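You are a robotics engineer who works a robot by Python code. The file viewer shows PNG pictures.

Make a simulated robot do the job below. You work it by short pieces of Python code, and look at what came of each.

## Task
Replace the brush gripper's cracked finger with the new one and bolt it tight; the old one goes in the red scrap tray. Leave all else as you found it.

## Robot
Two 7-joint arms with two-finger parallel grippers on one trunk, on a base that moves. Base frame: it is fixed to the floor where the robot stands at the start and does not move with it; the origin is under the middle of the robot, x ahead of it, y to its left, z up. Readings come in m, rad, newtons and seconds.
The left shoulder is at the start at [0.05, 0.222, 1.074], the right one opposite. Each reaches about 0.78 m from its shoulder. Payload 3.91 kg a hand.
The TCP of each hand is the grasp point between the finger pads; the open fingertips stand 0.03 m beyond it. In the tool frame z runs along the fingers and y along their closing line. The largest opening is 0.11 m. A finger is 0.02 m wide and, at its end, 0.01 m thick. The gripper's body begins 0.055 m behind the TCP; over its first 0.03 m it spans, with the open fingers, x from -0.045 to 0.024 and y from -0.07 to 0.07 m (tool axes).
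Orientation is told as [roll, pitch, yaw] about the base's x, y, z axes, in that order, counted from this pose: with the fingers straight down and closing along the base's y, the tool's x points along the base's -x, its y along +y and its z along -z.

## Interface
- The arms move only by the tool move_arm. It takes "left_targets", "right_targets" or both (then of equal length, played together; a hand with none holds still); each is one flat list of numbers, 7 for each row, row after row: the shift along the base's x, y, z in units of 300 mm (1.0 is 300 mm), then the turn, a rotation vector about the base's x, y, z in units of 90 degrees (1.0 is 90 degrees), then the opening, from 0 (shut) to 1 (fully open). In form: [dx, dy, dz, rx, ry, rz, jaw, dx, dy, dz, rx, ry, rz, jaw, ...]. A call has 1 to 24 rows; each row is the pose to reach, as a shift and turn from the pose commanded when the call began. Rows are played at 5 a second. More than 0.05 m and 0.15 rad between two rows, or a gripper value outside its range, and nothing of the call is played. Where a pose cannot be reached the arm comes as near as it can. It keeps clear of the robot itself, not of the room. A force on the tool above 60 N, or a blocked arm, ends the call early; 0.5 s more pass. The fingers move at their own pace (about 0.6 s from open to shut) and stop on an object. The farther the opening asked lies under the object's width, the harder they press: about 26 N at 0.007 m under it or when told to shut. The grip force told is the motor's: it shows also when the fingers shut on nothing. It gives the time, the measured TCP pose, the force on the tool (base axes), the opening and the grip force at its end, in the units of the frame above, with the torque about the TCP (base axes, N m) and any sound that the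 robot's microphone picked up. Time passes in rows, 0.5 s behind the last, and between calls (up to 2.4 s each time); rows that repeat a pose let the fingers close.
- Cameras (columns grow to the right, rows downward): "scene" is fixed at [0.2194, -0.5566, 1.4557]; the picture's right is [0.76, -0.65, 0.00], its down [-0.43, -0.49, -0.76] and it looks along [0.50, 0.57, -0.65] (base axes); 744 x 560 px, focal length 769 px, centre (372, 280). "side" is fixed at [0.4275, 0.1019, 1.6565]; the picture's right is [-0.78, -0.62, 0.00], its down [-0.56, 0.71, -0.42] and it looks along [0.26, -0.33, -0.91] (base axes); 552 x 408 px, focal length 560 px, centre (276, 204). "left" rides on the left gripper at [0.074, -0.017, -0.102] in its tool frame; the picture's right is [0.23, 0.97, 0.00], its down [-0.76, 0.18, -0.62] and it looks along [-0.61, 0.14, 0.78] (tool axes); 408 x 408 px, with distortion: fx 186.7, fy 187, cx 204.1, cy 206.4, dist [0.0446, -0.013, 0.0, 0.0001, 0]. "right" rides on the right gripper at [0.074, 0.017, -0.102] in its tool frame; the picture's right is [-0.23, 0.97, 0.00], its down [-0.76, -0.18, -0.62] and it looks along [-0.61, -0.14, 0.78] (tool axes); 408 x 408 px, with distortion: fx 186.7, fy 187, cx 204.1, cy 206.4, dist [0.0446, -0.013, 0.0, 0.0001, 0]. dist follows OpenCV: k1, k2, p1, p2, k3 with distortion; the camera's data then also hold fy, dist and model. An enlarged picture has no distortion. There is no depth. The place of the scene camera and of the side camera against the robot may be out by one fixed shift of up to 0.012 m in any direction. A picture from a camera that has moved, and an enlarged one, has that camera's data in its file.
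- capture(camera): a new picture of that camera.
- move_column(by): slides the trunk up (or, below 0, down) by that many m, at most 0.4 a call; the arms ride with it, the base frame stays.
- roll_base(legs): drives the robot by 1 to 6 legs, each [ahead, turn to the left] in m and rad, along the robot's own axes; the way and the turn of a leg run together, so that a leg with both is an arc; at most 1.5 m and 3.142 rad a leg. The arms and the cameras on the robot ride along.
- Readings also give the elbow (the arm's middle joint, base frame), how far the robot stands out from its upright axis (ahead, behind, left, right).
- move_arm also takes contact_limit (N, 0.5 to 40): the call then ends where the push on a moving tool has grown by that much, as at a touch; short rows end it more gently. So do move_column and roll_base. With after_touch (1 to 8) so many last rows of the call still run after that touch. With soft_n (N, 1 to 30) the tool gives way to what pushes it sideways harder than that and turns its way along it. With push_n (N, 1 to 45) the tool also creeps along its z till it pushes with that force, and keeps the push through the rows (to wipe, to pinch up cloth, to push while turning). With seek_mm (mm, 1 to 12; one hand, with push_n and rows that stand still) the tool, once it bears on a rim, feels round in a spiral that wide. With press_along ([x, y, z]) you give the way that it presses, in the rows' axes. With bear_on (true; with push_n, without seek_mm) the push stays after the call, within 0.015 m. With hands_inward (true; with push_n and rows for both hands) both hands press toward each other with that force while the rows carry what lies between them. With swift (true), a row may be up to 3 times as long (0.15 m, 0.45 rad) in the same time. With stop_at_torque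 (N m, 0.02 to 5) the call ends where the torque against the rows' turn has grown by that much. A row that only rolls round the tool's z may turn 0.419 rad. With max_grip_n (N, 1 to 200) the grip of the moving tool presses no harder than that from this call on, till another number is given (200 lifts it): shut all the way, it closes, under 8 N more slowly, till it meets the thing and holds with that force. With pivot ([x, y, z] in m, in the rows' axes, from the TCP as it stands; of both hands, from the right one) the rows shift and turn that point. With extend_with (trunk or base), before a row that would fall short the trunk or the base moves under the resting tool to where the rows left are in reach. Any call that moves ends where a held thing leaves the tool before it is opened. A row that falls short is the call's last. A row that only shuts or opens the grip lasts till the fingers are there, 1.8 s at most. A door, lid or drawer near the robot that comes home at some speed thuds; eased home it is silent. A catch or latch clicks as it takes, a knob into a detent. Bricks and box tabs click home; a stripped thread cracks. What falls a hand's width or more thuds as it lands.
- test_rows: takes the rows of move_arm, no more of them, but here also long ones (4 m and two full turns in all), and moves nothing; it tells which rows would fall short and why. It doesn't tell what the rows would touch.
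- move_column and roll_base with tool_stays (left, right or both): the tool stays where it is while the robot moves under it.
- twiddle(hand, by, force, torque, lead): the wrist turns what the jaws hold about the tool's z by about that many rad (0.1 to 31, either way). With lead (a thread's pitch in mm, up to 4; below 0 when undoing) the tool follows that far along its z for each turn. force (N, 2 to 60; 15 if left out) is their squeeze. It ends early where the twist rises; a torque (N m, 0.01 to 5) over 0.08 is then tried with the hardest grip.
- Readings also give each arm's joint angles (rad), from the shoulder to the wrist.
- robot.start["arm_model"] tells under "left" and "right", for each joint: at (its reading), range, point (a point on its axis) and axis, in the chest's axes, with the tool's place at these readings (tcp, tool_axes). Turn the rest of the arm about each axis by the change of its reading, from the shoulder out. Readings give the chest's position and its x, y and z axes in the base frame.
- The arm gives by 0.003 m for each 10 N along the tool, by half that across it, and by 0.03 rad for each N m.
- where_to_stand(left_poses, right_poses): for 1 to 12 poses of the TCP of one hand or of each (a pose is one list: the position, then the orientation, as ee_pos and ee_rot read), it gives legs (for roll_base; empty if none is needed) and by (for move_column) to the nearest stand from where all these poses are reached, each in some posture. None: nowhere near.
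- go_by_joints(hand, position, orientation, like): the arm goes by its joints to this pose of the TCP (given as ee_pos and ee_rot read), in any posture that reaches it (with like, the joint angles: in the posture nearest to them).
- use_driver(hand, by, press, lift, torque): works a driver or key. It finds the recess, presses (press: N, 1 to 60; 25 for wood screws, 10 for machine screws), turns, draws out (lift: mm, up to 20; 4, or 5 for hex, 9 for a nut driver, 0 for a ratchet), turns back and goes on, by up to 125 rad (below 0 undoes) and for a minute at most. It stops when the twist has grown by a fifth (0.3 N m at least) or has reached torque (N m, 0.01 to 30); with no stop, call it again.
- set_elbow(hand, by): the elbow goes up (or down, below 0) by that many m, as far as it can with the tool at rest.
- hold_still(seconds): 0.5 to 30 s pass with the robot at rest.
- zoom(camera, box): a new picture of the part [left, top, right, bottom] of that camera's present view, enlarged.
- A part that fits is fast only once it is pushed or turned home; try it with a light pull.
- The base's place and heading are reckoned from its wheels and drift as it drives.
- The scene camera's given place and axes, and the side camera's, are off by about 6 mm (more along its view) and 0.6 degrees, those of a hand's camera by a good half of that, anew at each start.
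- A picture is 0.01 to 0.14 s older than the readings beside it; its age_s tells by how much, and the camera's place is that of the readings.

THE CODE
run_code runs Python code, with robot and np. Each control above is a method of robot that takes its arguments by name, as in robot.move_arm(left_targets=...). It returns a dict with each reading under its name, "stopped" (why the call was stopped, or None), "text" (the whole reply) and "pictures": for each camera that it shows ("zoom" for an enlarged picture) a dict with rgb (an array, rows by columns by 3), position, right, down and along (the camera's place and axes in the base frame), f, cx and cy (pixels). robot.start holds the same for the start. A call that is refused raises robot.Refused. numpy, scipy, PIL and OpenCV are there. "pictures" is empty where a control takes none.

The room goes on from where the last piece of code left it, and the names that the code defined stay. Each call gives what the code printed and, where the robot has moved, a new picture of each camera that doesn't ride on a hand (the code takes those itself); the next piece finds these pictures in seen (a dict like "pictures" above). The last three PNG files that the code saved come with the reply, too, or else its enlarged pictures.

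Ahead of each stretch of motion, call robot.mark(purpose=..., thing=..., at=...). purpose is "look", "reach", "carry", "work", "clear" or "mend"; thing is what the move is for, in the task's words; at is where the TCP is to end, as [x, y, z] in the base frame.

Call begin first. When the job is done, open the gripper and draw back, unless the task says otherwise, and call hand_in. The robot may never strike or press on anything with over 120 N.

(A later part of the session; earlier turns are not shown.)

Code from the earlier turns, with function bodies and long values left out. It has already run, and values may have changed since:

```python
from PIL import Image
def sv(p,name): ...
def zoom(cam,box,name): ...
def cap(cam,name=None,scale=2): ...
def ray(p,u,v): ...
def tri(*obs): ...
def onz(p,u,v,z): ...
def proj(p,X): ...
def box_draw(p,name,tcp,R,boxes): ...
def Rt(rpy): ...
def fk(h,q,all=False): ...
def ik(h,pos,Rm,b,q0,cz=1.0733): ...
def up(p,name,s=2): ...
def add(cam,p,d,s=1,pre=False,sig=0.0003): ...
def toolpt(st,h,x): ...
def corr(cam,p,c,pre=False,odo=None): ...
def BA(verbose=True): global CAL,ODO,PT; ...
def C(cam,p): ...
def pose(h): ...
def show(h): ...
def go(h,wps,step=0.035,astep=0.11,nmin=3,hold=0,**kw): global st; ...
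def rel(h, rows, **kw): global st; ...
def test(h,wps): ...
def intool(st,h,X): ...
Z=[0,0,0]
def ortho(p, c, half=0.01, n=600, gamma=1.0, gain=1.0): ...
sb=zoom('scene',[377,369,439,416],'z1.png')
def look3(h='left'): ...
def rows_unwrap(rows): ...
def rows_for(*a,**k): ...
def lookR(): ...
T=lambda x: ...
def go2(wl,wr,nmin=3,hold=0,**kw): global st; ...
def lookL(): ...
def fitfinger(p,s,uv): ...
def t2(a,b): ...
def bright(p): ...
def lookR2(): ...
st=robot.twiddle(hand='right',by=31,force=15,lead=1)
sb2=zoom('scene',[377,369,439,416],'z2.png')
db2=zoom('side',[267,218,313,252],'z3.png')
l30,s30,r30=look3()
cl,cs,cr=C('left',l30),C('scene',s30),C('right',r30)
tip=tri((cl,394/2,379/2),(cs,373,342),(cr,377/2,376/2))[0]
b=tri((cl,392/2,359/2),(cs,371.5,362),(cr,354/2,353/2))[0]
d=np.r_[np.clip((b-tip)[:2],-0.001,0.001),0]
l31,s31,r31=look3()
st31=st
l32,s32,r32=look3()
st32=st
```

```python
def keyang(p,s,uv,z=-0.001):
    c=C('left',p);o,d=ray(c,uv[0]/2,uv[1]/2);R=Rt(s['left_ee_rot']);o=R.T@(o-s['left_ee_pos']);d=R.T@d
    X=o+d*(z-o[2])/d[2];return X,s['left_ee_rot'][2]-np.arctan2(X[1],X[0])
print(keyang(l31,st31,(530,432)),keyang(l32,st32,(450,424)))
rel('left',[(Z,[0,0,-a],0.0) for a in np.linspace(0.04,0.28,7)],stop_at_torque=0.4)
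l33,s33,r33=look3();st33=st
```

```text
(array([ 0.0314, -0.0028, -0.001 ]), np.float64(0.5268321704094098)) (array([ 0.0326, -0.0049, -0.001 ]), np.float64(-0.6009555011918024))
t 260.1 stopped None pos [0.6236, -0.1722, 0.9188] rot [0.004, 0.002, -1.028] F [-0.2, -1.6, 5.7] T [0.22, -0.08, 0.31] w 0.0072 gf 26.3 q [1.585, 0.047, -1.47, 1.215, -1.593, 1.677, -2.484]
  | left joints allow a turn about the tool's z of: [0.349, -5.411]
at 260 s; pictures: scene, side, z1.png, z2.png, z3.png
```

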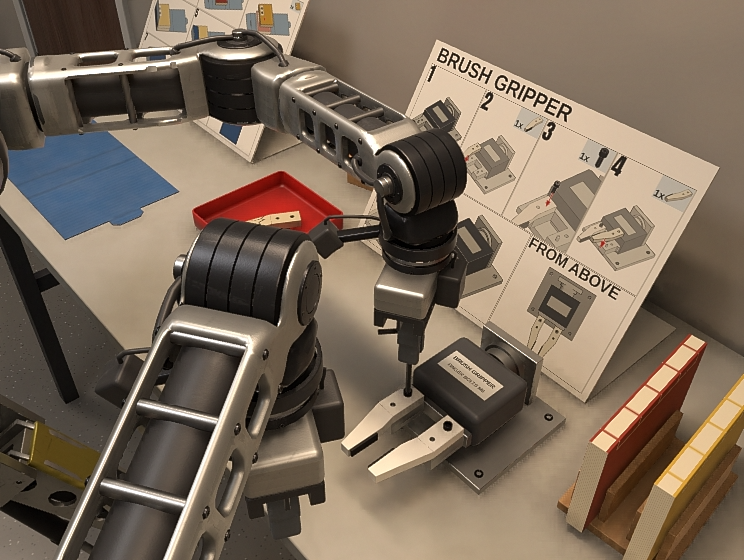

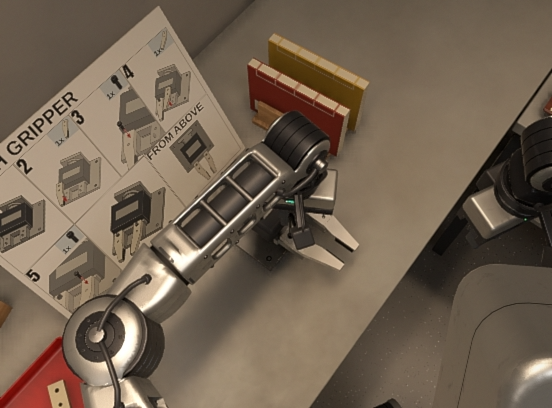

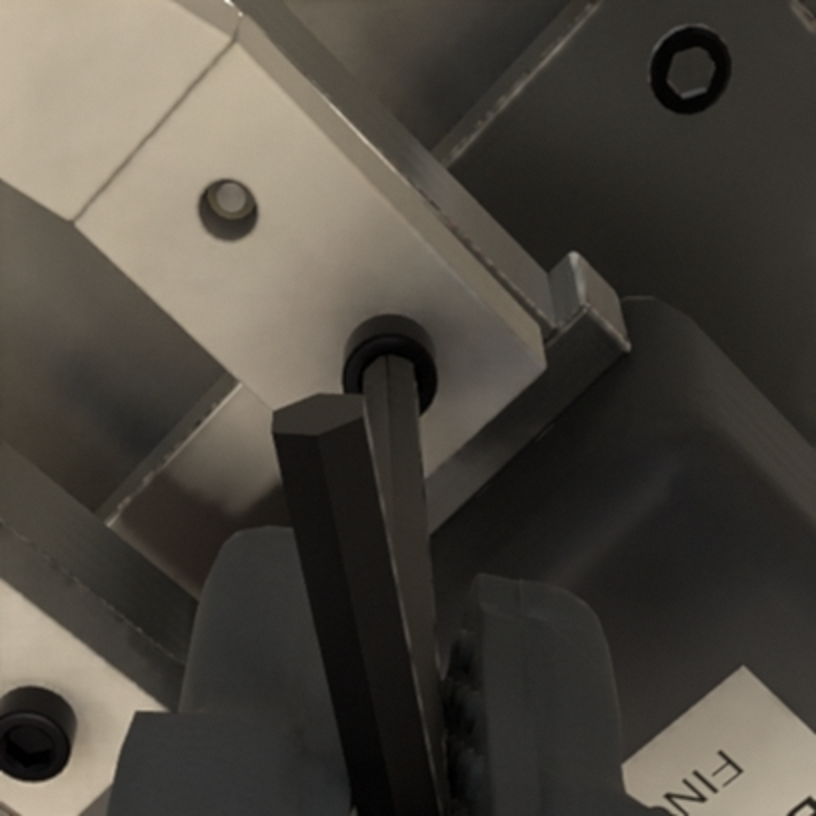

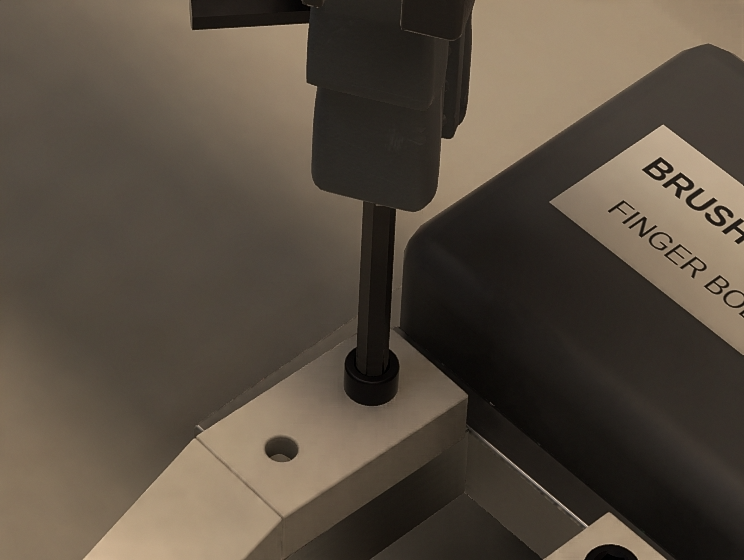

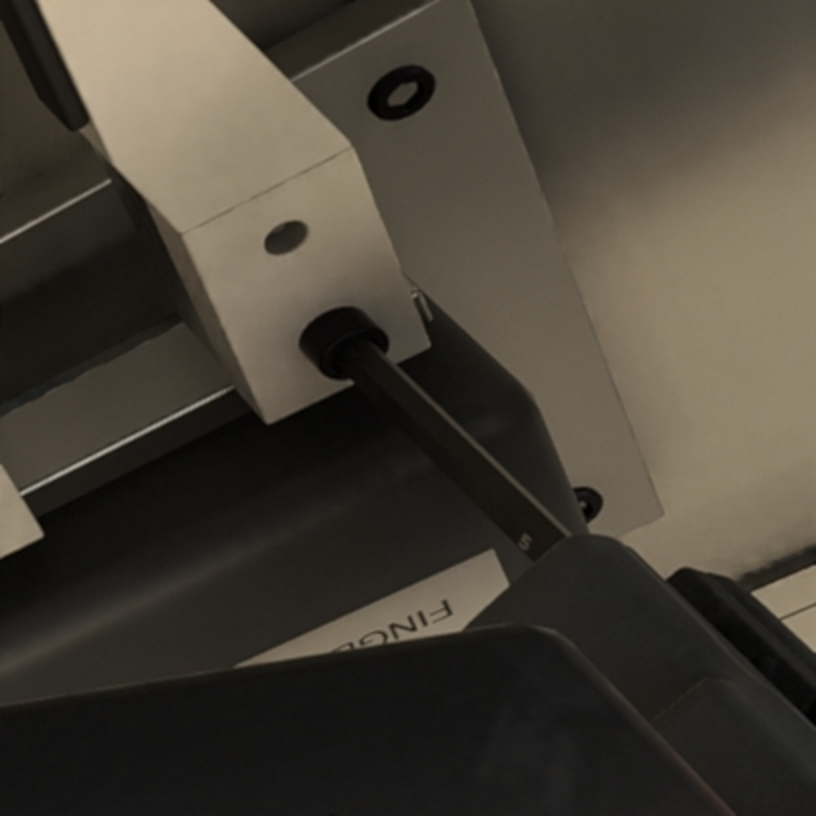

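```python
print(keyang(l33,st33,(319,414)))
from scipy.ndimage import map_coordinates,gaussian_filter
def edges(p,c,angs,r0=35,r1=80):
    g=p['rgb'].astype(float).mean(2);out=[]
    for a in angs:
        r=np.arange(r0,r1,0.25);v=map_coordinates(g,[c[1]+r*np.sin(a),c[0]+r*np.cos(a)],order=1)
        dv=gaussian_filter(v,4,order=1);i=np.argmax(dv);sl=slice(max(i-14,0),i+15);w_=np.clip(dv[sl],0,None)**2
        out.append((r[sl]*w_).sum()/w_.sum())
    return np.array(out)
sb3=zoom('scene',[377,369,439,416],'z2.png')
c0=(371,277)
for nm,angs in (('bottom',np.radians(np.arange(50,131,2))),('top',np.radians(np.arange(230,311,2))),('topside',np.radians(np.r_[215:235:1,308:326:1]))):
    e0=edges(sb,c0,angs)
    print(nm,[np.round(np.mean((edges(p,c0,angs)-e0)/np.sin(angs)),2) for p in (sb2,sb3)])
cs=C('scene',sb);print('px per mm down',proj(cs,PT['bolt']-[0,0,0.001])-proj(cs,PT['bolt']))
```

```text
(array([ 0.0326, -0.0123, -0.001 ]), np.float64(-0.666387244306874))
bottom [np.float64(-0.32), np.float64(0.06)]
top [np.float64(-0.64), np.float64(4.96)]
topside [np.float64(-0.57), np.float64(0.31)]
px per mm down [-0.3083  7.3404]
at 260 s; pictures: z2.png
```

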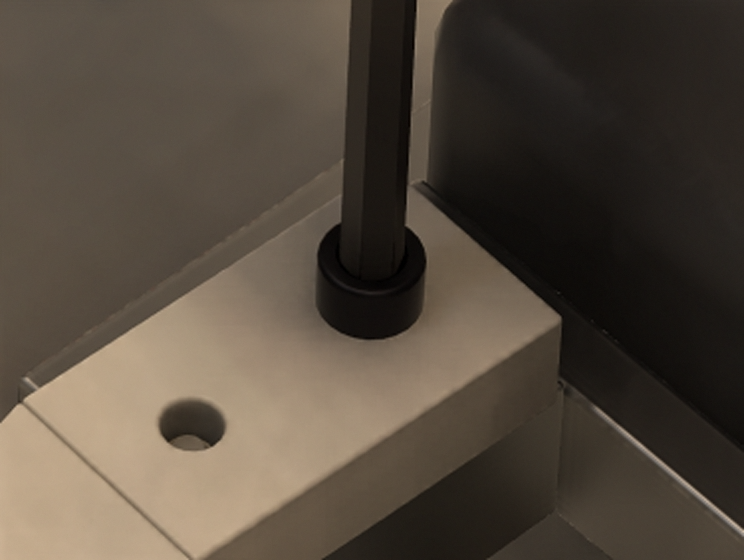

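```python
rel('left',[([0,0,0.001],[0,0,0.14],0.0),([0,0,0.002],[0,0,0.28],0.0),([0,0,0.003],[0,0,0.38],0.0),([0,0,0.008],[0,0,0.40],0.0),([0,0,0.016],[0,0,0.40],0.0),([0,0,0.024],[0,0,0.40],0.0)])
l34=zoom('left',[165,110,245,190],'z1.png');up(l34,'z1.png');st34=st
s34=zoom('scene',[346,300,470,393],'z2.png')
sb4=zoom('scene',[377,369,439,416],'z3.png');db4=zoom('side',[267,218,313,252],'z3.png')
ims=[ortho(C(c,p),PT['bolt'],0.008,400,0.6,2.5) for c,p in (('scene',sb2),('side',db2),('scene',sb4),('side',db4))]
Image.fromarray(np.vstack([np.hstack(ims[:2]),np.hstack(ims[2:])])).save('z3.png')
for nm,angs in (('bottom',np.radians(np.arange(50,131,2))),('top',np.radians(np.arange(230,311,2)))):
    e0=edges(sb,c0,angs)
    print(nm,[np.round(np.mean((edges(p,c0,angs)-e0)/np.sin(angs)),2) for p in (sb2,sb4)])
```

```text
t 261.7 stopped None pos [0.6233, -0.172, 0.9391] rot [0.0, -0.001, -0.642] F [-0.1, 0.4, 0.0] T [-0.03, -0.02, 0.0] w 0.005 gf 26.4 q [1.62, 0.045, -1.445, 1.208, -1.571, 1.707, -2.101]
  | left joints allow a turn about the tool's z of: [0.873, -5.061]
bottom [np.float64(-0.32), np.float64(0.07)]
top [np.float64(-0.64), np.float64(0.21)]
at 262 s; pictures: scene, side, z1.png, z2.png, z3.png
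```

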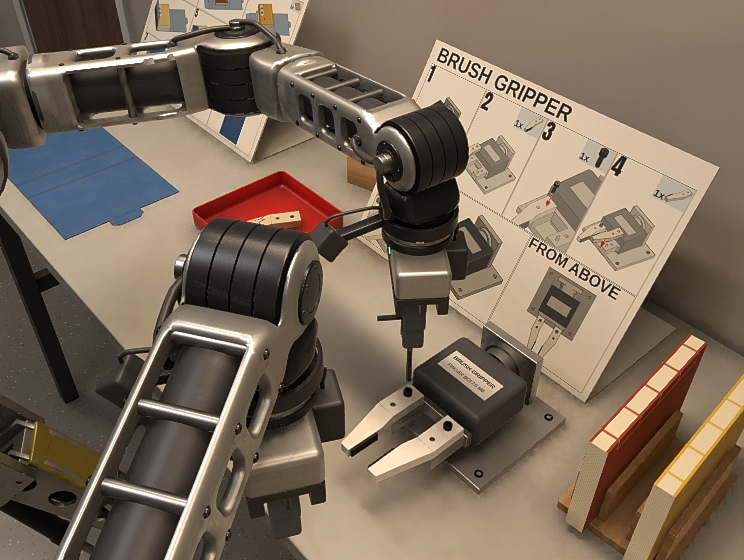

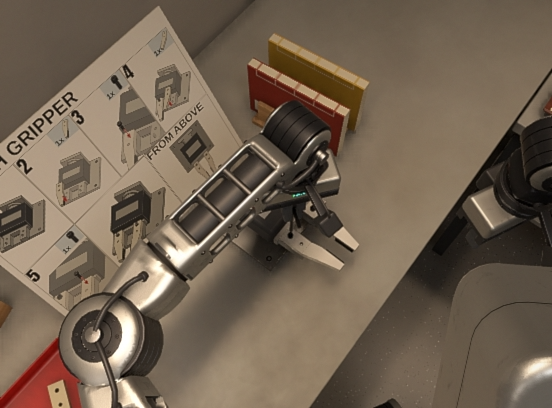

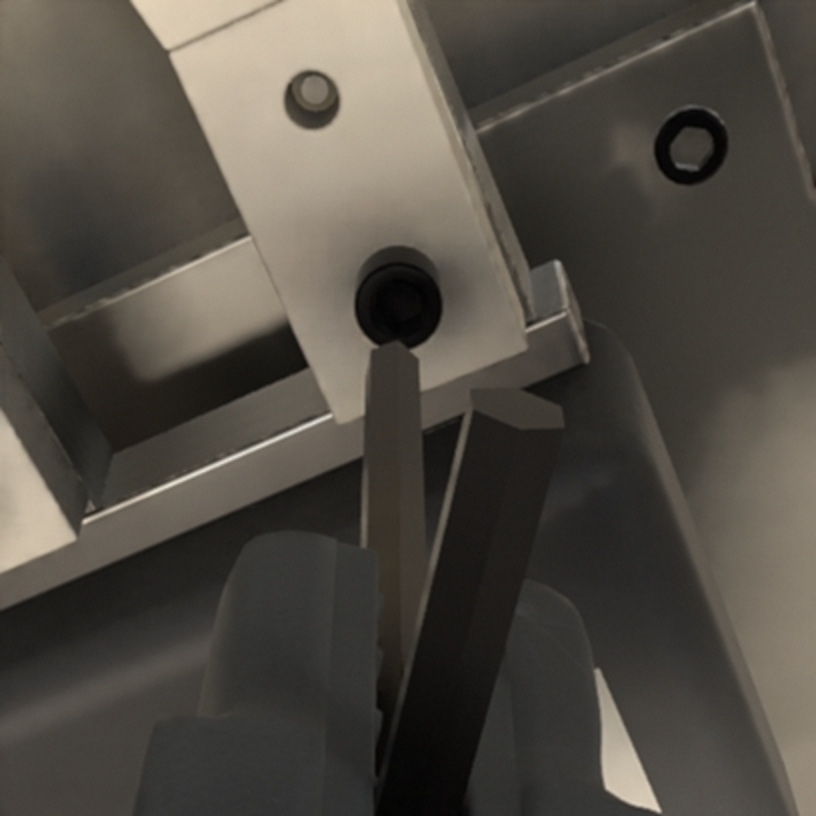

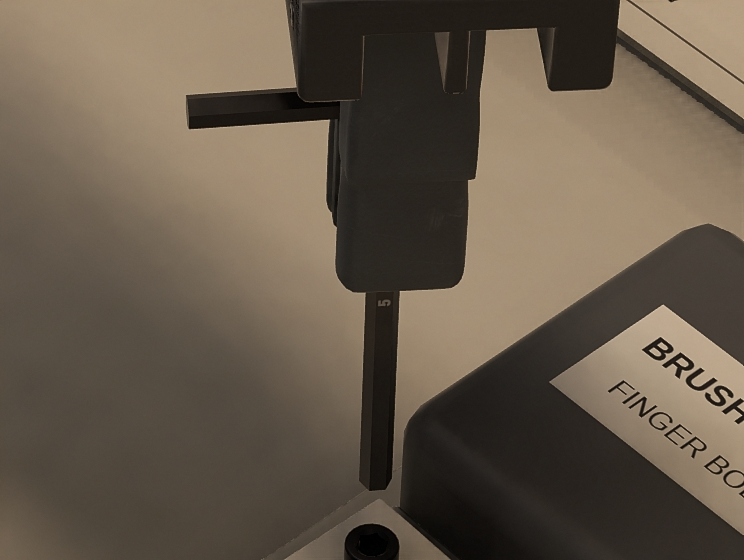

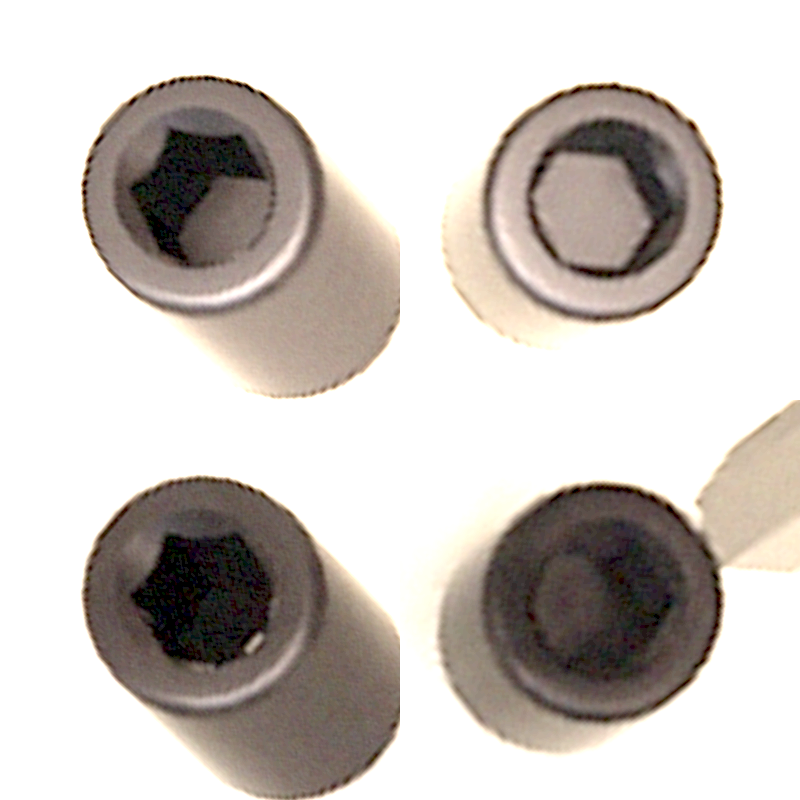

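```python
robot.mark(purpose='carry',thing='hex key',at=[0.9334,0.2123,0.855])
go('left',[([0.628,-0.14,0.955],[0,0,-0.58],0),([0.71,0.08,0.96],[0,0,-0.2],0),([0.82,0.205,0.935],[0,0,0.08],0),([0.91,0.212,0.918],[0.004,-0.004,0.12],0),([0.9334,0.2123,0.907],[0.004,-0.004,0.12],0)])
def lookK():
    a=zoom('left',[165,110,245,190],'z1.png');up(a,'z1.png');b=zoom('scene',[320,90,444,183],'z2.png');return a,b
l35,s35=lookK();st35=st
```

```text
t 265.8 stopped None pos [0.9331, 0.2125, 0.9073] rot [0.003, -0.004, 0.119] F [0.1, -0.7, 0.7] T [0.03, -0.03, 0.01] w 0.005 gf 25.7 q [1.546, 0.803, -1.407, 0.794, -1.689, 1.662, -2.519]
  | left joints allow a turn about the tool's z of: [0.349, -5.411]
at 266 s; pictures: scene, side, z1.png, z2.png
```

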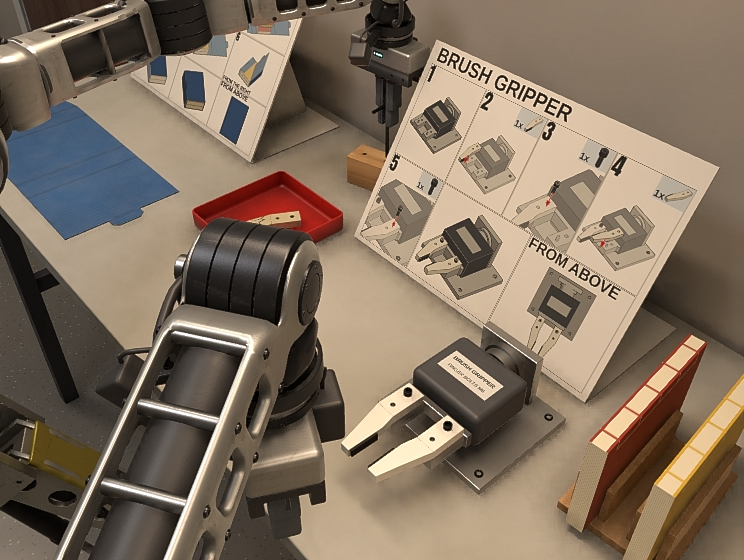

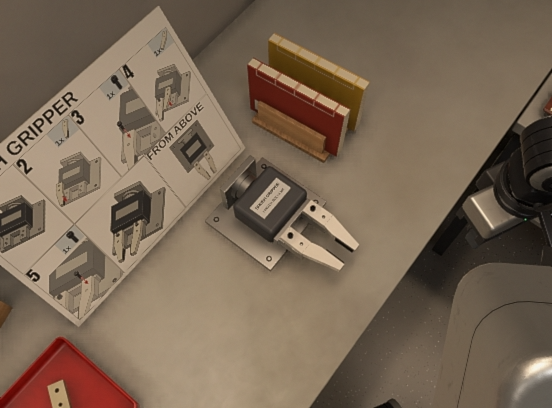

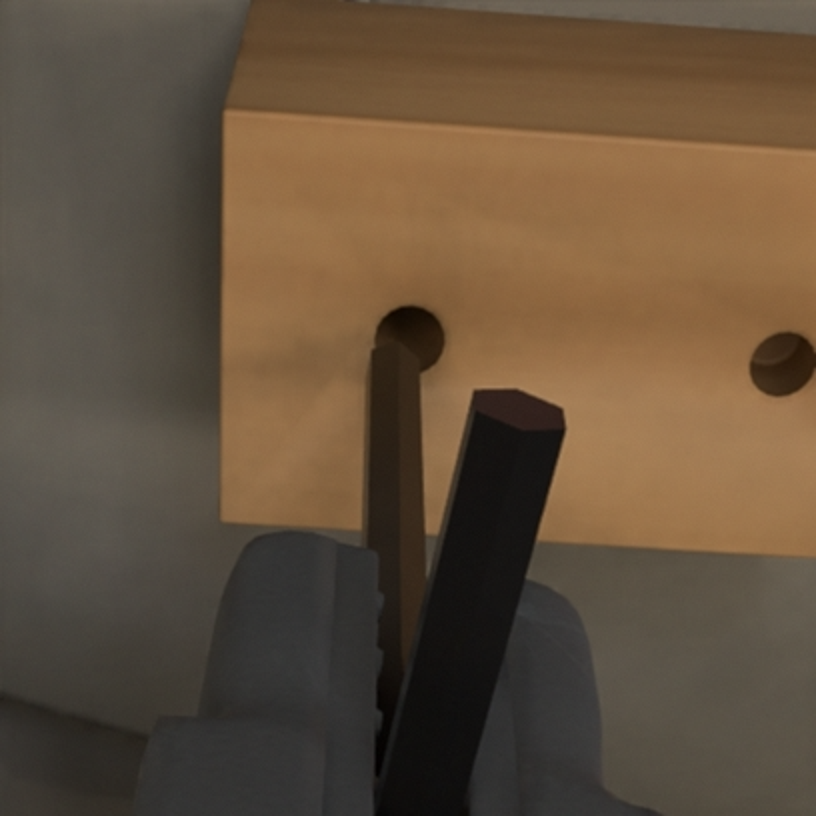

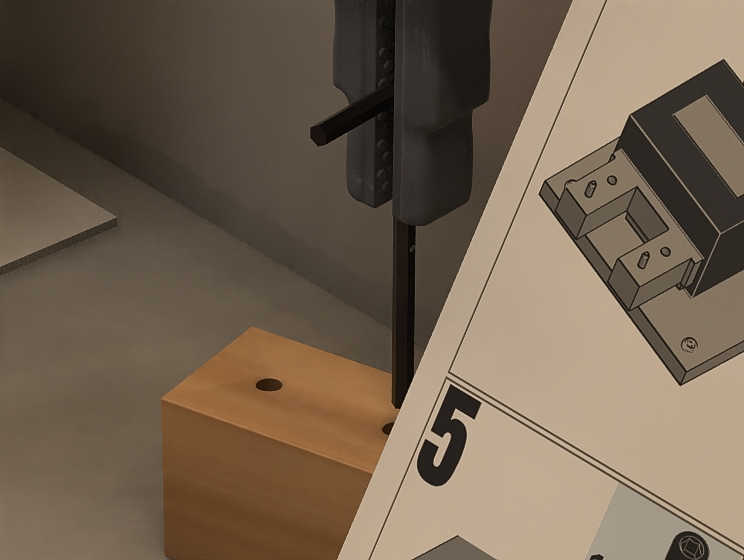

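```python
rel('left',[([0,0.0014,-z],Z,0.0) for z in np.r_[0.002,np.linspace(0.006,0.0525,11)]],contact_limit=4)
assert st['left_ee_pos'][2]<0.859
yk=0.12;u=np.array([-np.cos(yk),-np.sin(yk),0])
K=np.array([0.9312,0.2132,0.857])
tgt=K+0.0114*u+[0,0,-0.009];print(tgt)
robot.mark(purpose='reach',thing='hex key',at=[float(x) for x in tgt])
rel('left',[(Z,Z,0.2)])
go('left',[(tgt,[0,-0.35,yk],0.2)],nmin=5)
l36=zoom('left',[140,100,280,240],'z1.png');up(l36,'z1.png');s36=zoom('scene',[320,90,444,183],'z2.png');st36=st
```

```text
t 269.0 stopped stopped in row 12 (left hand): the force on the tool changed by as much as was asked; the commanded pose now lies on the row's line, as far along as the tool got pos [0.9349, 0.2128, 0.8564] rot [0.001, -0.002, 0.119] F [-0.4, 0.2, -0.3] T [0.02, -0.02, 0.01] w 0.005 gf 26.3 q [1.447, 0.803, -1.412, 0.787, -1.684, 1.559, -2.525]
  | left joints allow a turn about the tool's z of: [0.349, -5.411]
  | stopped in row 12 (left hand): the force on the tool changed by as much as was asked; the commanded pose now lies on the row's line, as far along as the tool got
[0.9199 0.2118 0.848 ]
t 269.6 stopped None pos [0.9349, 0.2129, 0.8564] rot [0.001, -0.002, 0.119] F [0.0, 0.3, -0.2] T [0.03, 0.01, -0.03] w 0.0217 gf 0.2 q [1.447, 0.803, -1.412, 0.787, -1.684, 1.559, -2.525]
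  | left joints allow a turn about the tool's z of: [0.349, -5.411]
t 271.2 stopped None pos [0.9176, 0.2126, 0.8467] rot [0.001, -0.347, 0.121] F [-0.2, 0.2, -0.2] T [-0.02, -0.01, 0.0] w 0.0217 gf 0.1 q [1.382, 1.052, -1.456, 1.365, -1.944, 1.309, -2.143]
  | left joints allow a turn about the tool's z of: [0.873, -5.236]
at 271 s; pictures: scene, side, z1.png, z2.png
```

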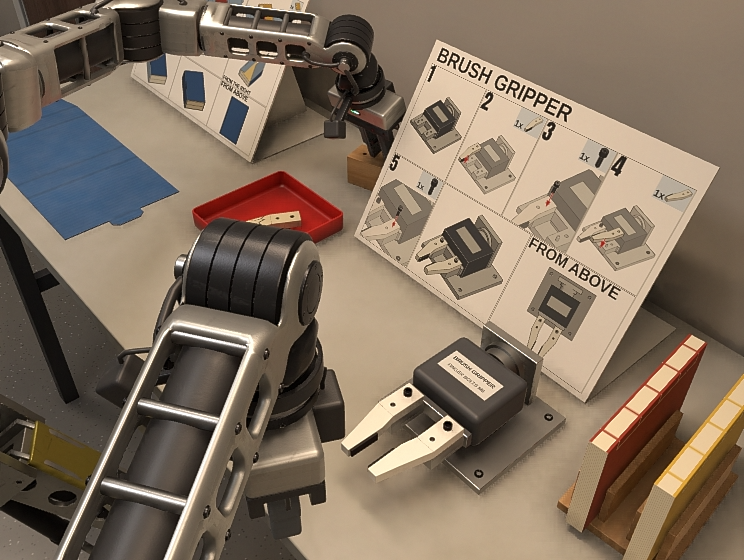

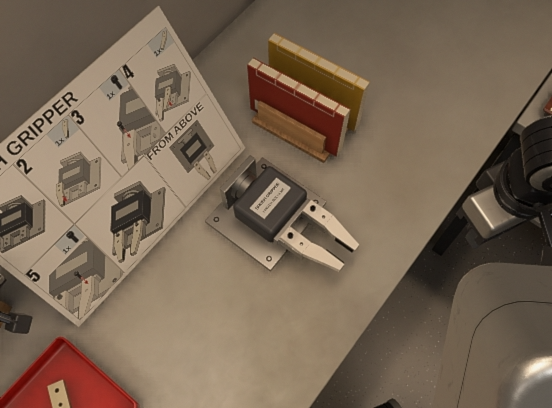

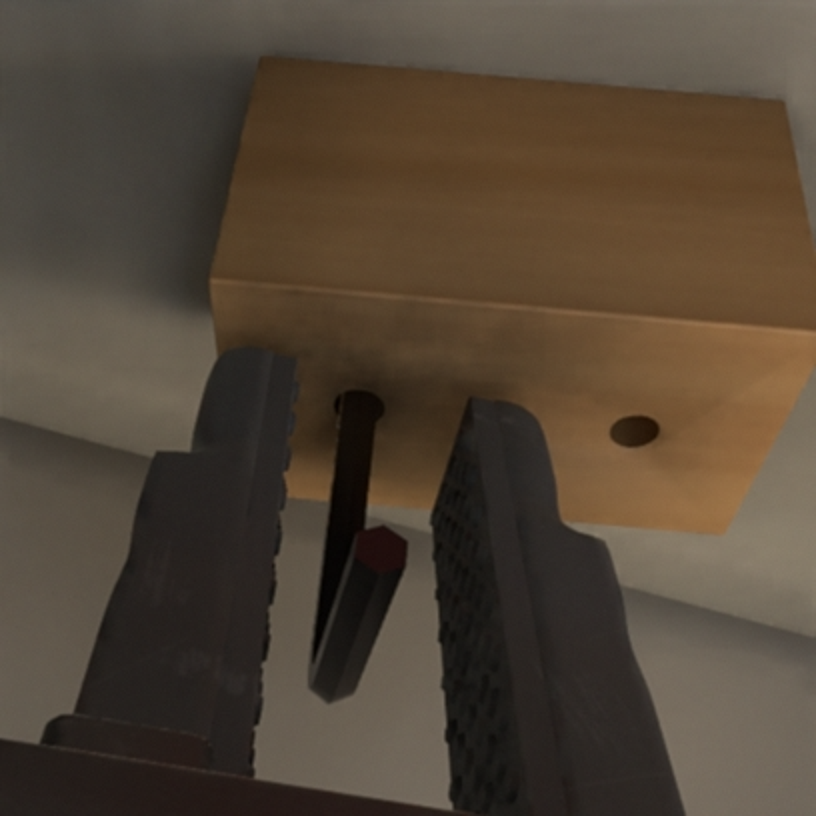

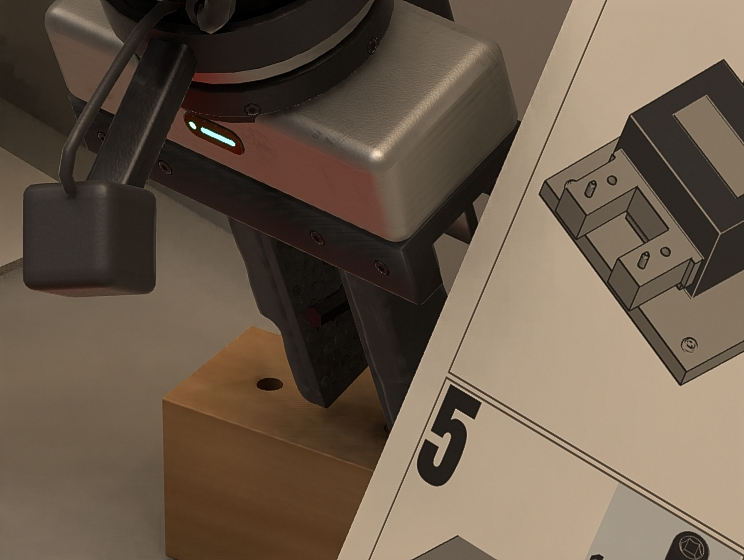

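```python
cl,cs=C('left',l36),C('scene',s36)
e,er=tri((cl,381/2,549/2),(cs,314,319));print('end',e,er,intool(st,'left',e))
h=onz(cl,359/2,406/2,PT['keyhole'][2]);print('hole',h,intool(st,'left',h))
print('hole2',tri((cl,634.5/2,431/2),(cs,270,384)),PT['hole2'])
print('pad corner',proj(cs,toolpt(st,'left',(0.01,0.0115,0.03))))
u=np.array([-np.cos(yk),-np.sin(yk),0]);print('K',intool(st,'left',e-0.0335*u))
```

```text
end [0.8999 0.2083 0.8563] [0. 0.] [ 0.0137 -0.0022 -0.0152]
hole [0.9314 0.2128 0.809 ] [-0.0001 -0.0015  0.0401]
hole2 (array([0.9212, 0.2513, 0.8084]), array([0.0003, 0.0003])) [0.9201 0.2502 0.8097]
pad corner [324.1247 410.2317]
K [-0.0178 -0.0022 -0.0038]
at 271 s; pictures: none, as the robot has not moved
```

```python
d=-0.0028*u+[0,-0.0004,0]
rel('left',[(d,Z,0.15),(d,Z,0.15),(d,Z,0.0)])
st_keygrasp3=st
l37=zoom('left',[140,100,280,240],'z1.png');up(l37,'z1.png')
assert 0.003<st['left_grip_width']<0.007
robot.mark(purpose='carry',thing='hex key',at=[0.612,-0.177,0.92])
rel('left',[([0,0,z],Z,0.0) for z in (0.004,0.012,0.023,0.035,0.047,0.054)])
l38=zoom('left',[140,80,280,220],'z2.png');up(l38,'z2.png');s38=zoom('scene',[320,90,444,183],'z3.png');st38=st
```

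```text
t 272.2 stopped None pos [0.9209, 0.2135, 0.8477] rot [-0.001, -0.347, 0.121] F [-0.1, -0.8, -0.1] T [0.03, 0.02, 0.0] w 0.0044 gf 26.0 q [1.382, 1.045, -1.454, 1.347, -1.941, 1.307, -2.154]
  | left joints allow a turn about the tool's z of: [0.873, -5.236]
t 273.8 stopped None pos [0.9216, 0.2133, 0.9026] rot [-0.001, -0.347, 0.121] F [-0.5, -0.1, -0.2] T [-0.01, -0.01, 0.0] w 0.0044 gf 26.2 q [1.478, 1.052, -1.414, 1.358, -1.913, 1.433, -2.19]
  | left joints allow a turn about the tool's z of: [0.698, -5.236]
at 274 s; pictures: scene, side, z1.png, z2.png, z3.png
```

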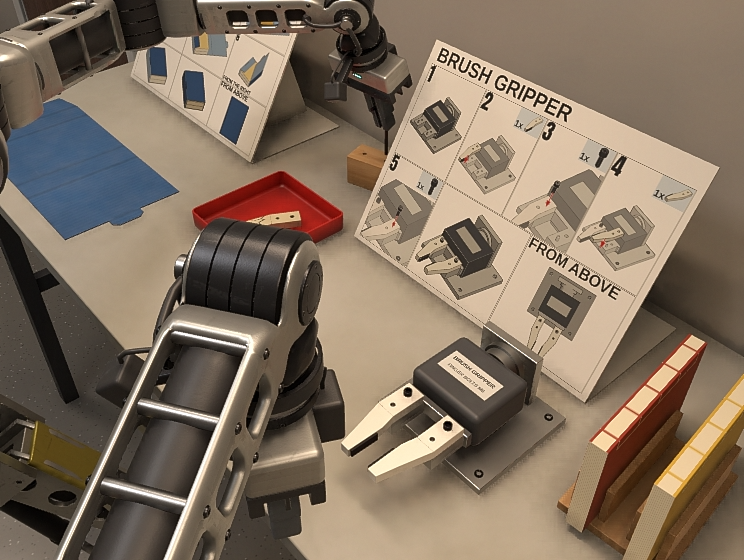

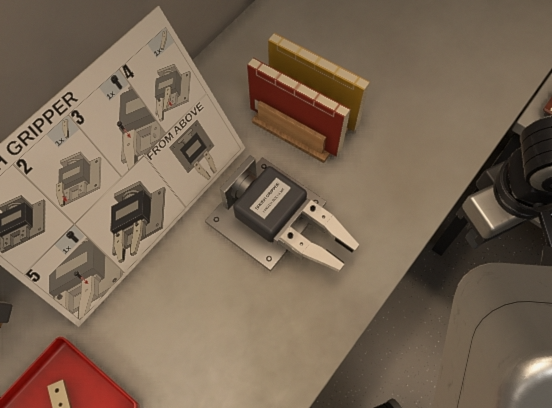

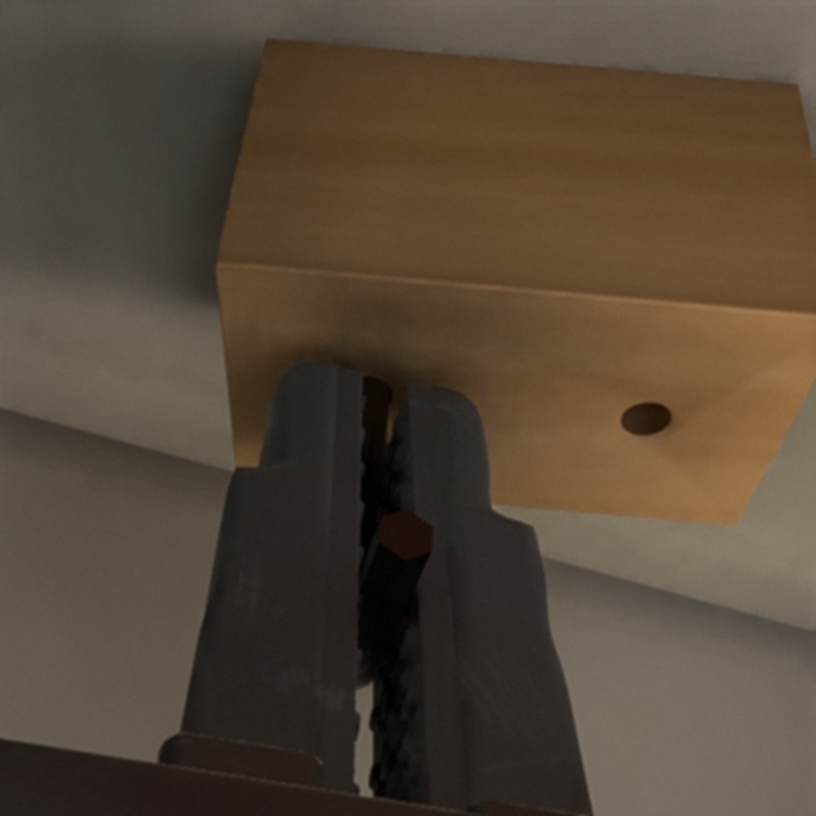

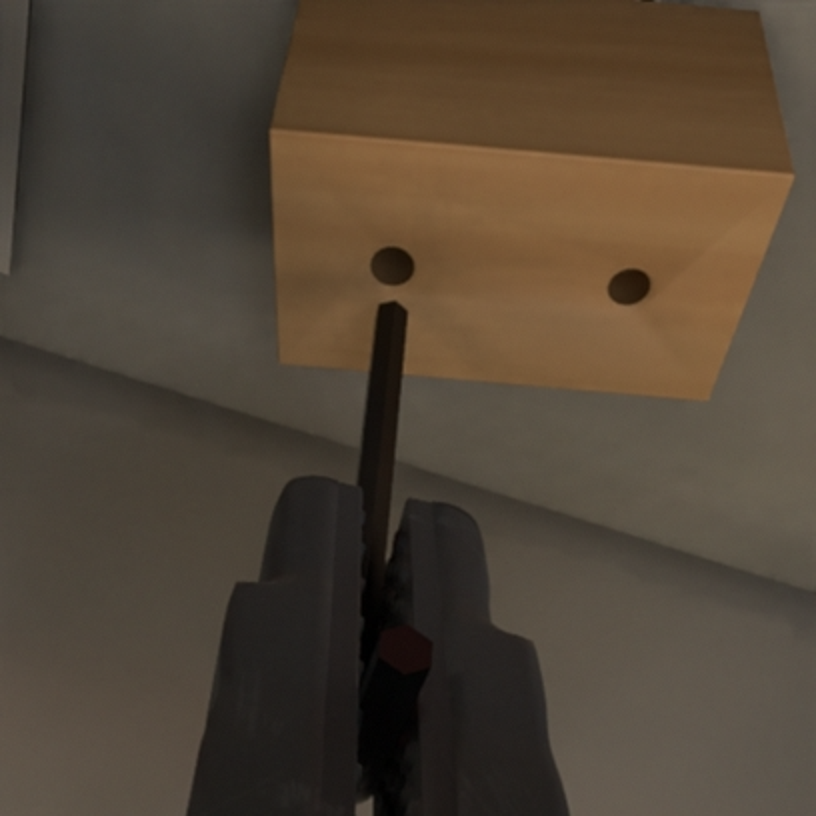

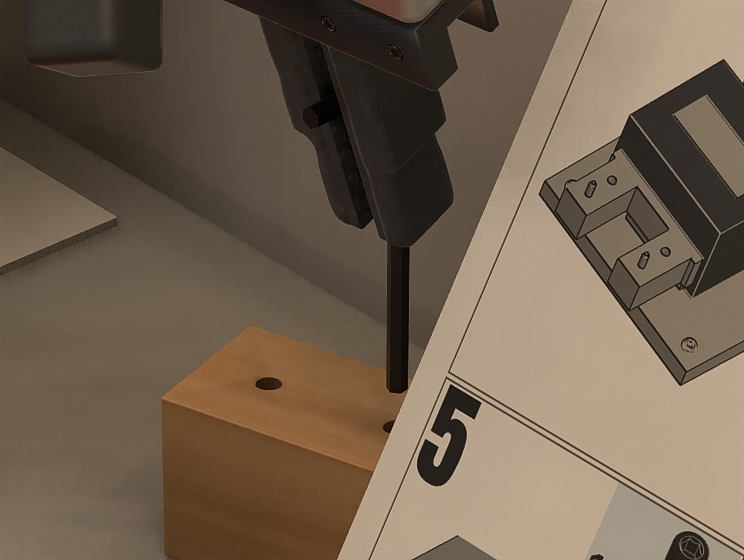

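```python
X,er=tri((C('left',l38),393/2,310/2),(C('scene',s38),397,388));print(X-st['left_ee_pos'],er)
P=-0.347
wps=[([0.82,0.207,0.925],[0,P,0.15],0),([0.70,0.07,0.95],[0,P,0.32],0),([0.616,-0.158,0.945],[0,P,0.51],0),([0.614,-0.176,0.9222],[0,P,0.52],0)]
test('left',wps)
go('left',wps)
def look4():
    a=zoom('left',[165,90,245,170],'z1.png');up(a,'z1.png')
    b=zoom('scene',[346,330,470,423],'z2.png')
    p=cap('right');u,v=proj(C('right',p),PT['bolt']+[0,0,0.015]);u=int(u);v=int(v)
    c=zoom('right',[u-35,v-35,u+35,v+35],'z3.png');up(c,'z3.png')
    return a,b,c
l39,s39,r39=look4();st39=st
```

```text
[ 0.0115  0.0009 -0.0829] [0.0005 0.0005]
every row is in reach
t 278.1 stopped None pos [0.6133, -0.1764, 0.9191] rot [0.004, -0.348, 0.521] F [0.1, -0.4, -0.4] T [-0.01, -0.02, -0.03] w 0.0044 gf 25.8 q [1.733, -0.124, -1.719, 1.182, -1.609, 1.719, -0.827]
  | left joints allow a turn about the tool's z of: [2.094, -3.84]
at 278 s; pictures: scene, side, z1.png, z2.png, z3.png
```

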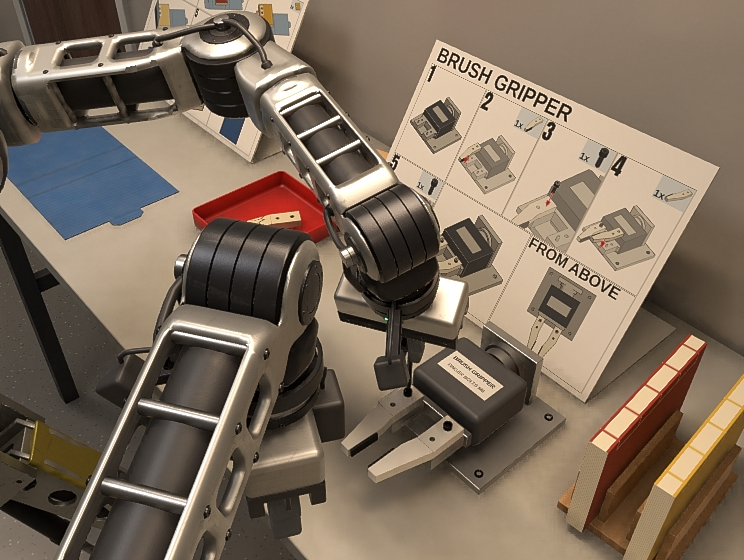

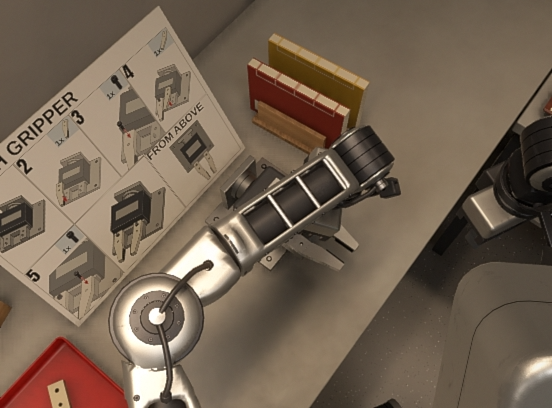

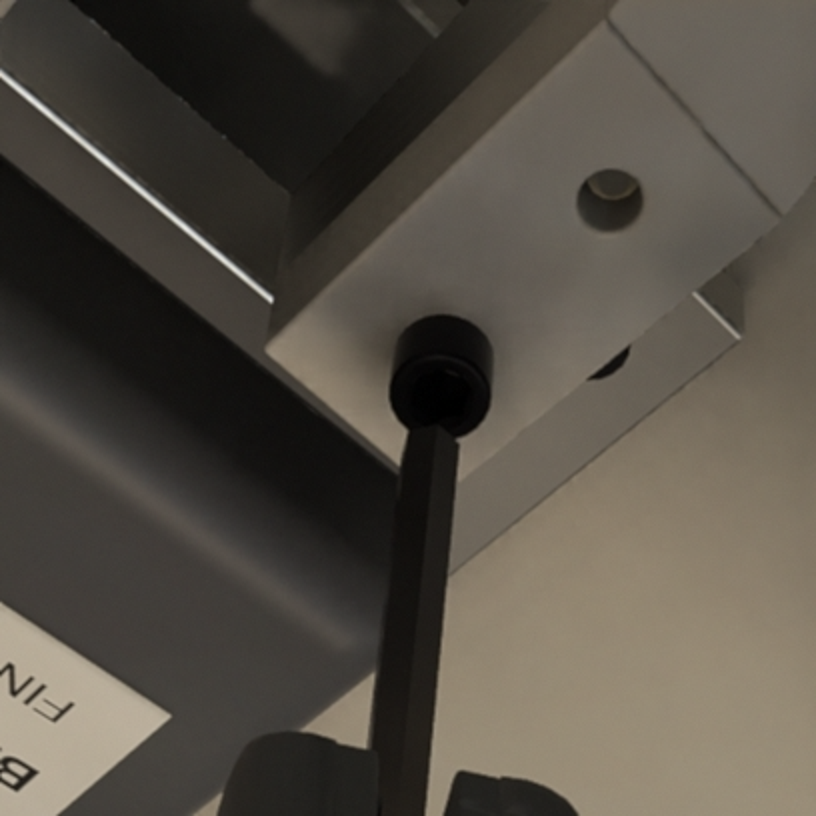

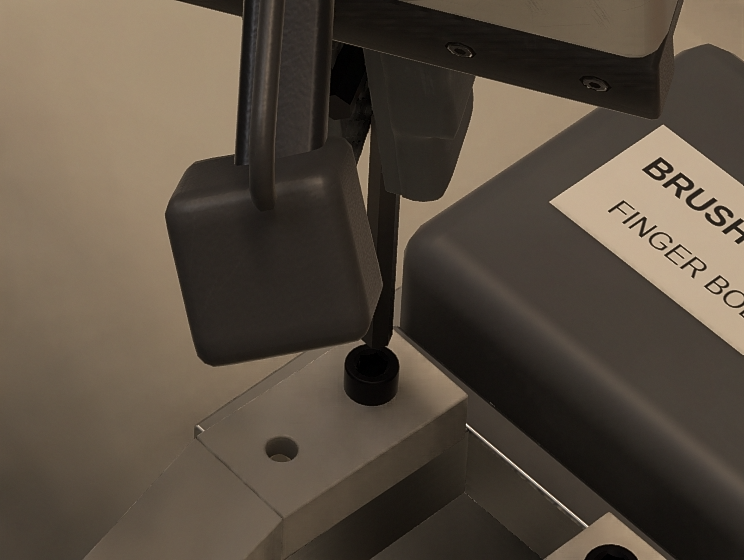

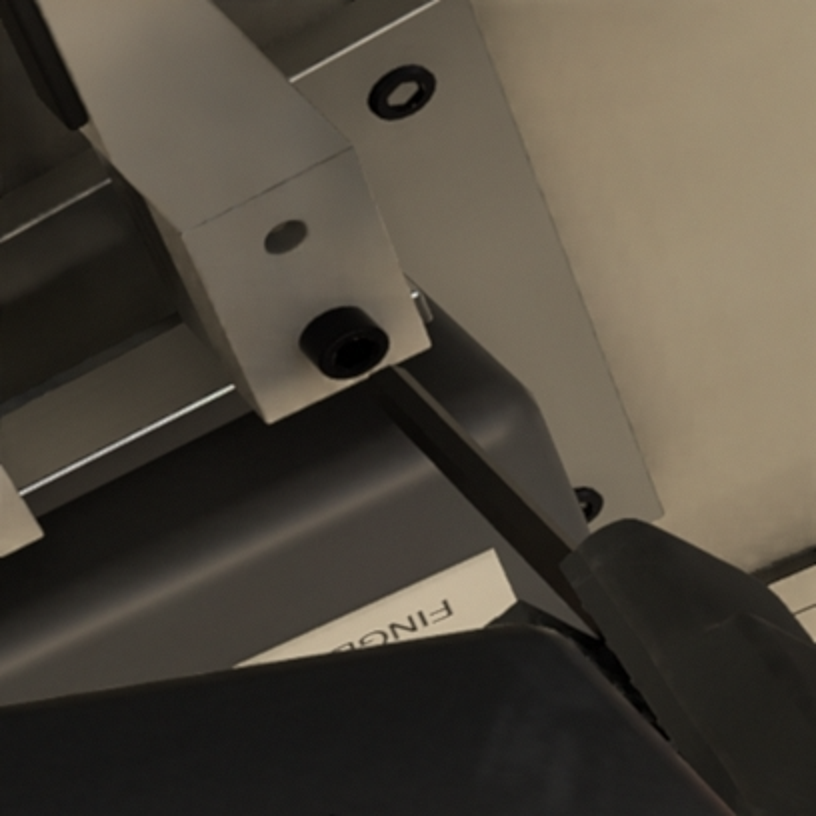

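```python
cl,cs,cr=C('left',l39),C('scene',s39),C('right',r39)
tip=tri((cl,432/2,445/2),(cs,376.5,340),(cr,381/2,381/2))[0];b=tri((cl,440.5/2,396/2),(cs,371.5,362),(cr,354/2,353/2))[0];print(b-tip)
d=np.r_[np.clip((b-tip)[:2],-0.002,0.002),0]
robot.mark(purpose='work',thing='finger bolt',at=[0.612,-0.176,0.91])
rel('left',[(d+[0,0,-z],Z,0.0) for z in (0.0015,0.003,0.005,0.007,0.009,0.011,0.0125)],contact_limit=8)
l40,s40,r40=look4();st40=st
```

```text
[-0.001  -0.0001 -0.0058]
t 279.8 stopped None pos [0.612, -0.1776, 0.9109] rot [0.001, -0.349, 0.522] F [-0.4, 0.0, 6.6] T [0.07, -0.03, 0.0] w 0.0044 gf 26.0 q [1.717, -0.129, -1.731, 1.182, -1.62, 1.705, -0.817]
  | left joints allow a turn about the tool's z of: [2.094, -3.84]
at 280 s; pictures: scene, side, z1.png, z2.png, z3.png
```

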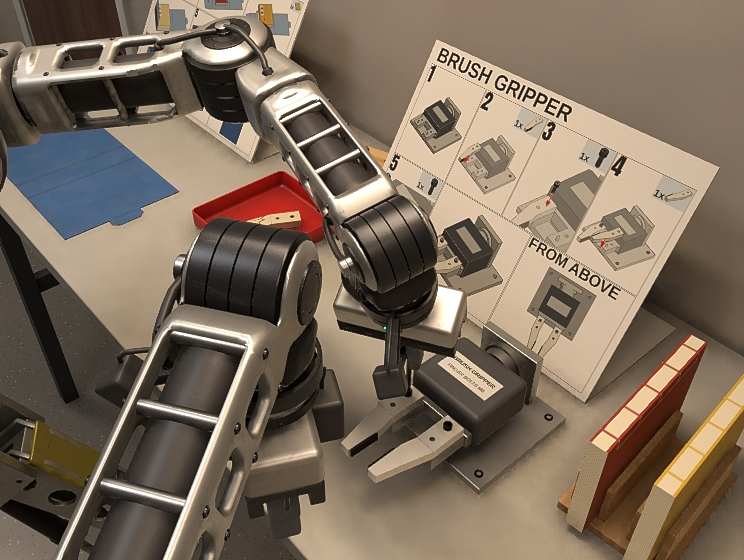

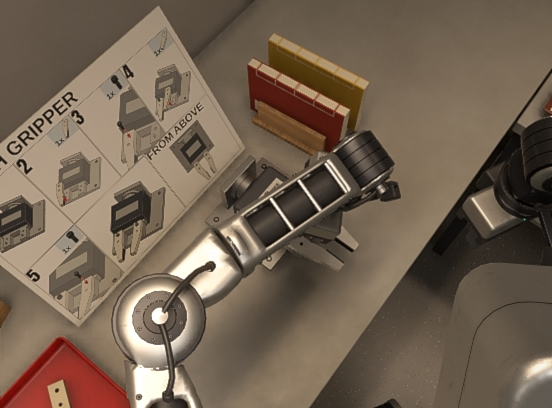

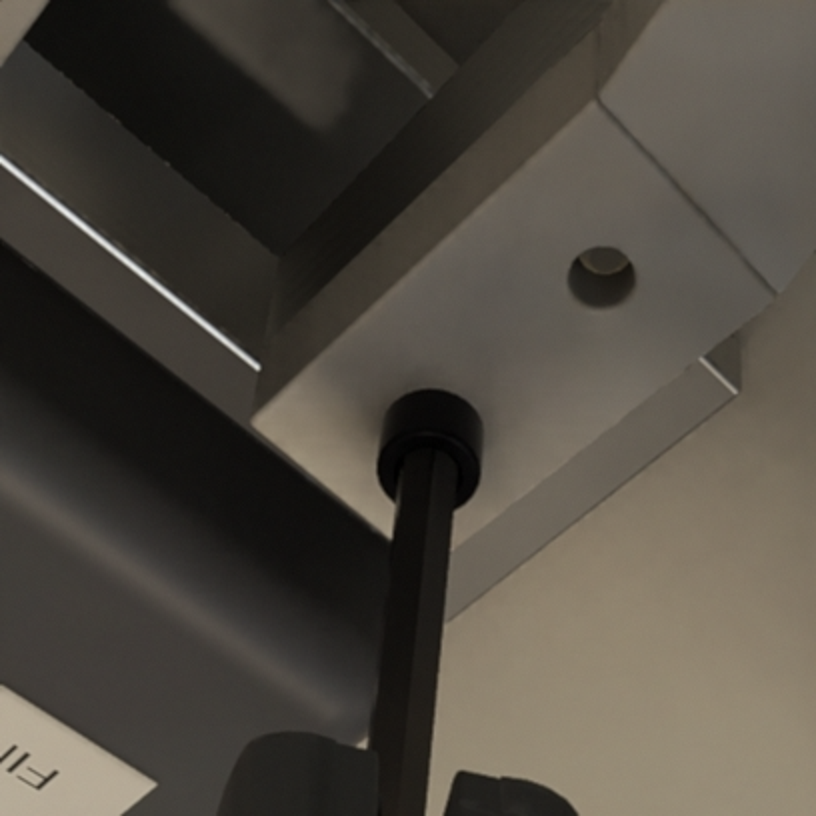

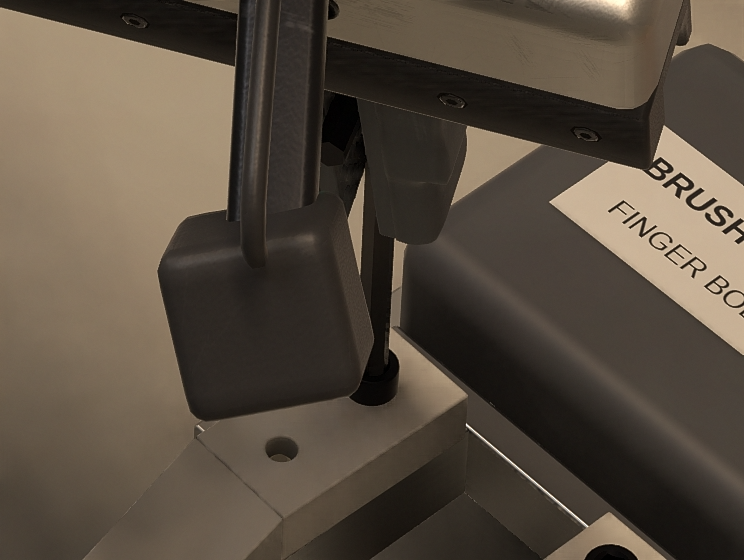

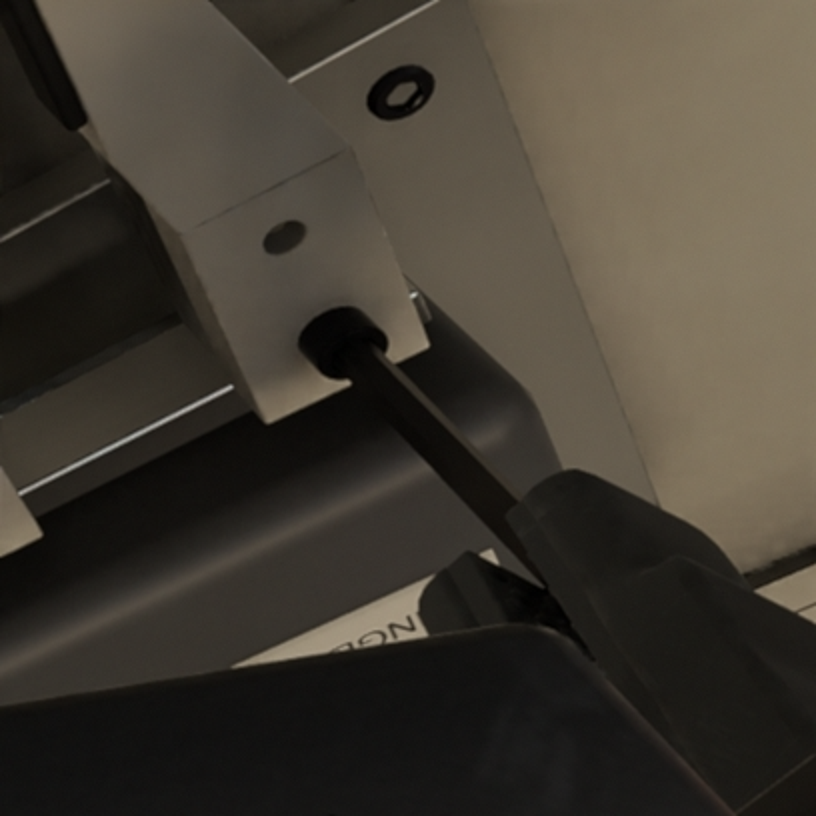

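```python
def piv():
    y=st['left_ee_rot'][2];return [0.0105*float(np.cos(y)),0.0105*float(np.sin(y)),-0.083]
rel('left',[(Z,[0,0,-a],0.0) for a in np.linspace(0.04,0.40,10)],stop_at_torque=0.65,pivot=piv())
l41,s41,r41=look4();st41=st
l41b=zoom('left',[140,80,280,220],'z1.png');up(l41b,'z1.png')
```

```text
t 282.9 stopped None pos [0.611, -0.1727, 0.9116] rot [0.001, -0.344, 0.144] F [1.8, -0.7, 4.2] T [0.06, 0.2, 0.46] w 0.0048 gf 26.0 q [1.737, -0.035, -1.731, 1.365, -1.679, 1.604, -1.089]
  | left joints allow a turn about the tool's z of: [1.745, -4.189]
at 283 s; pictures: scene, side, z2.png, z3.png, z1.png
```

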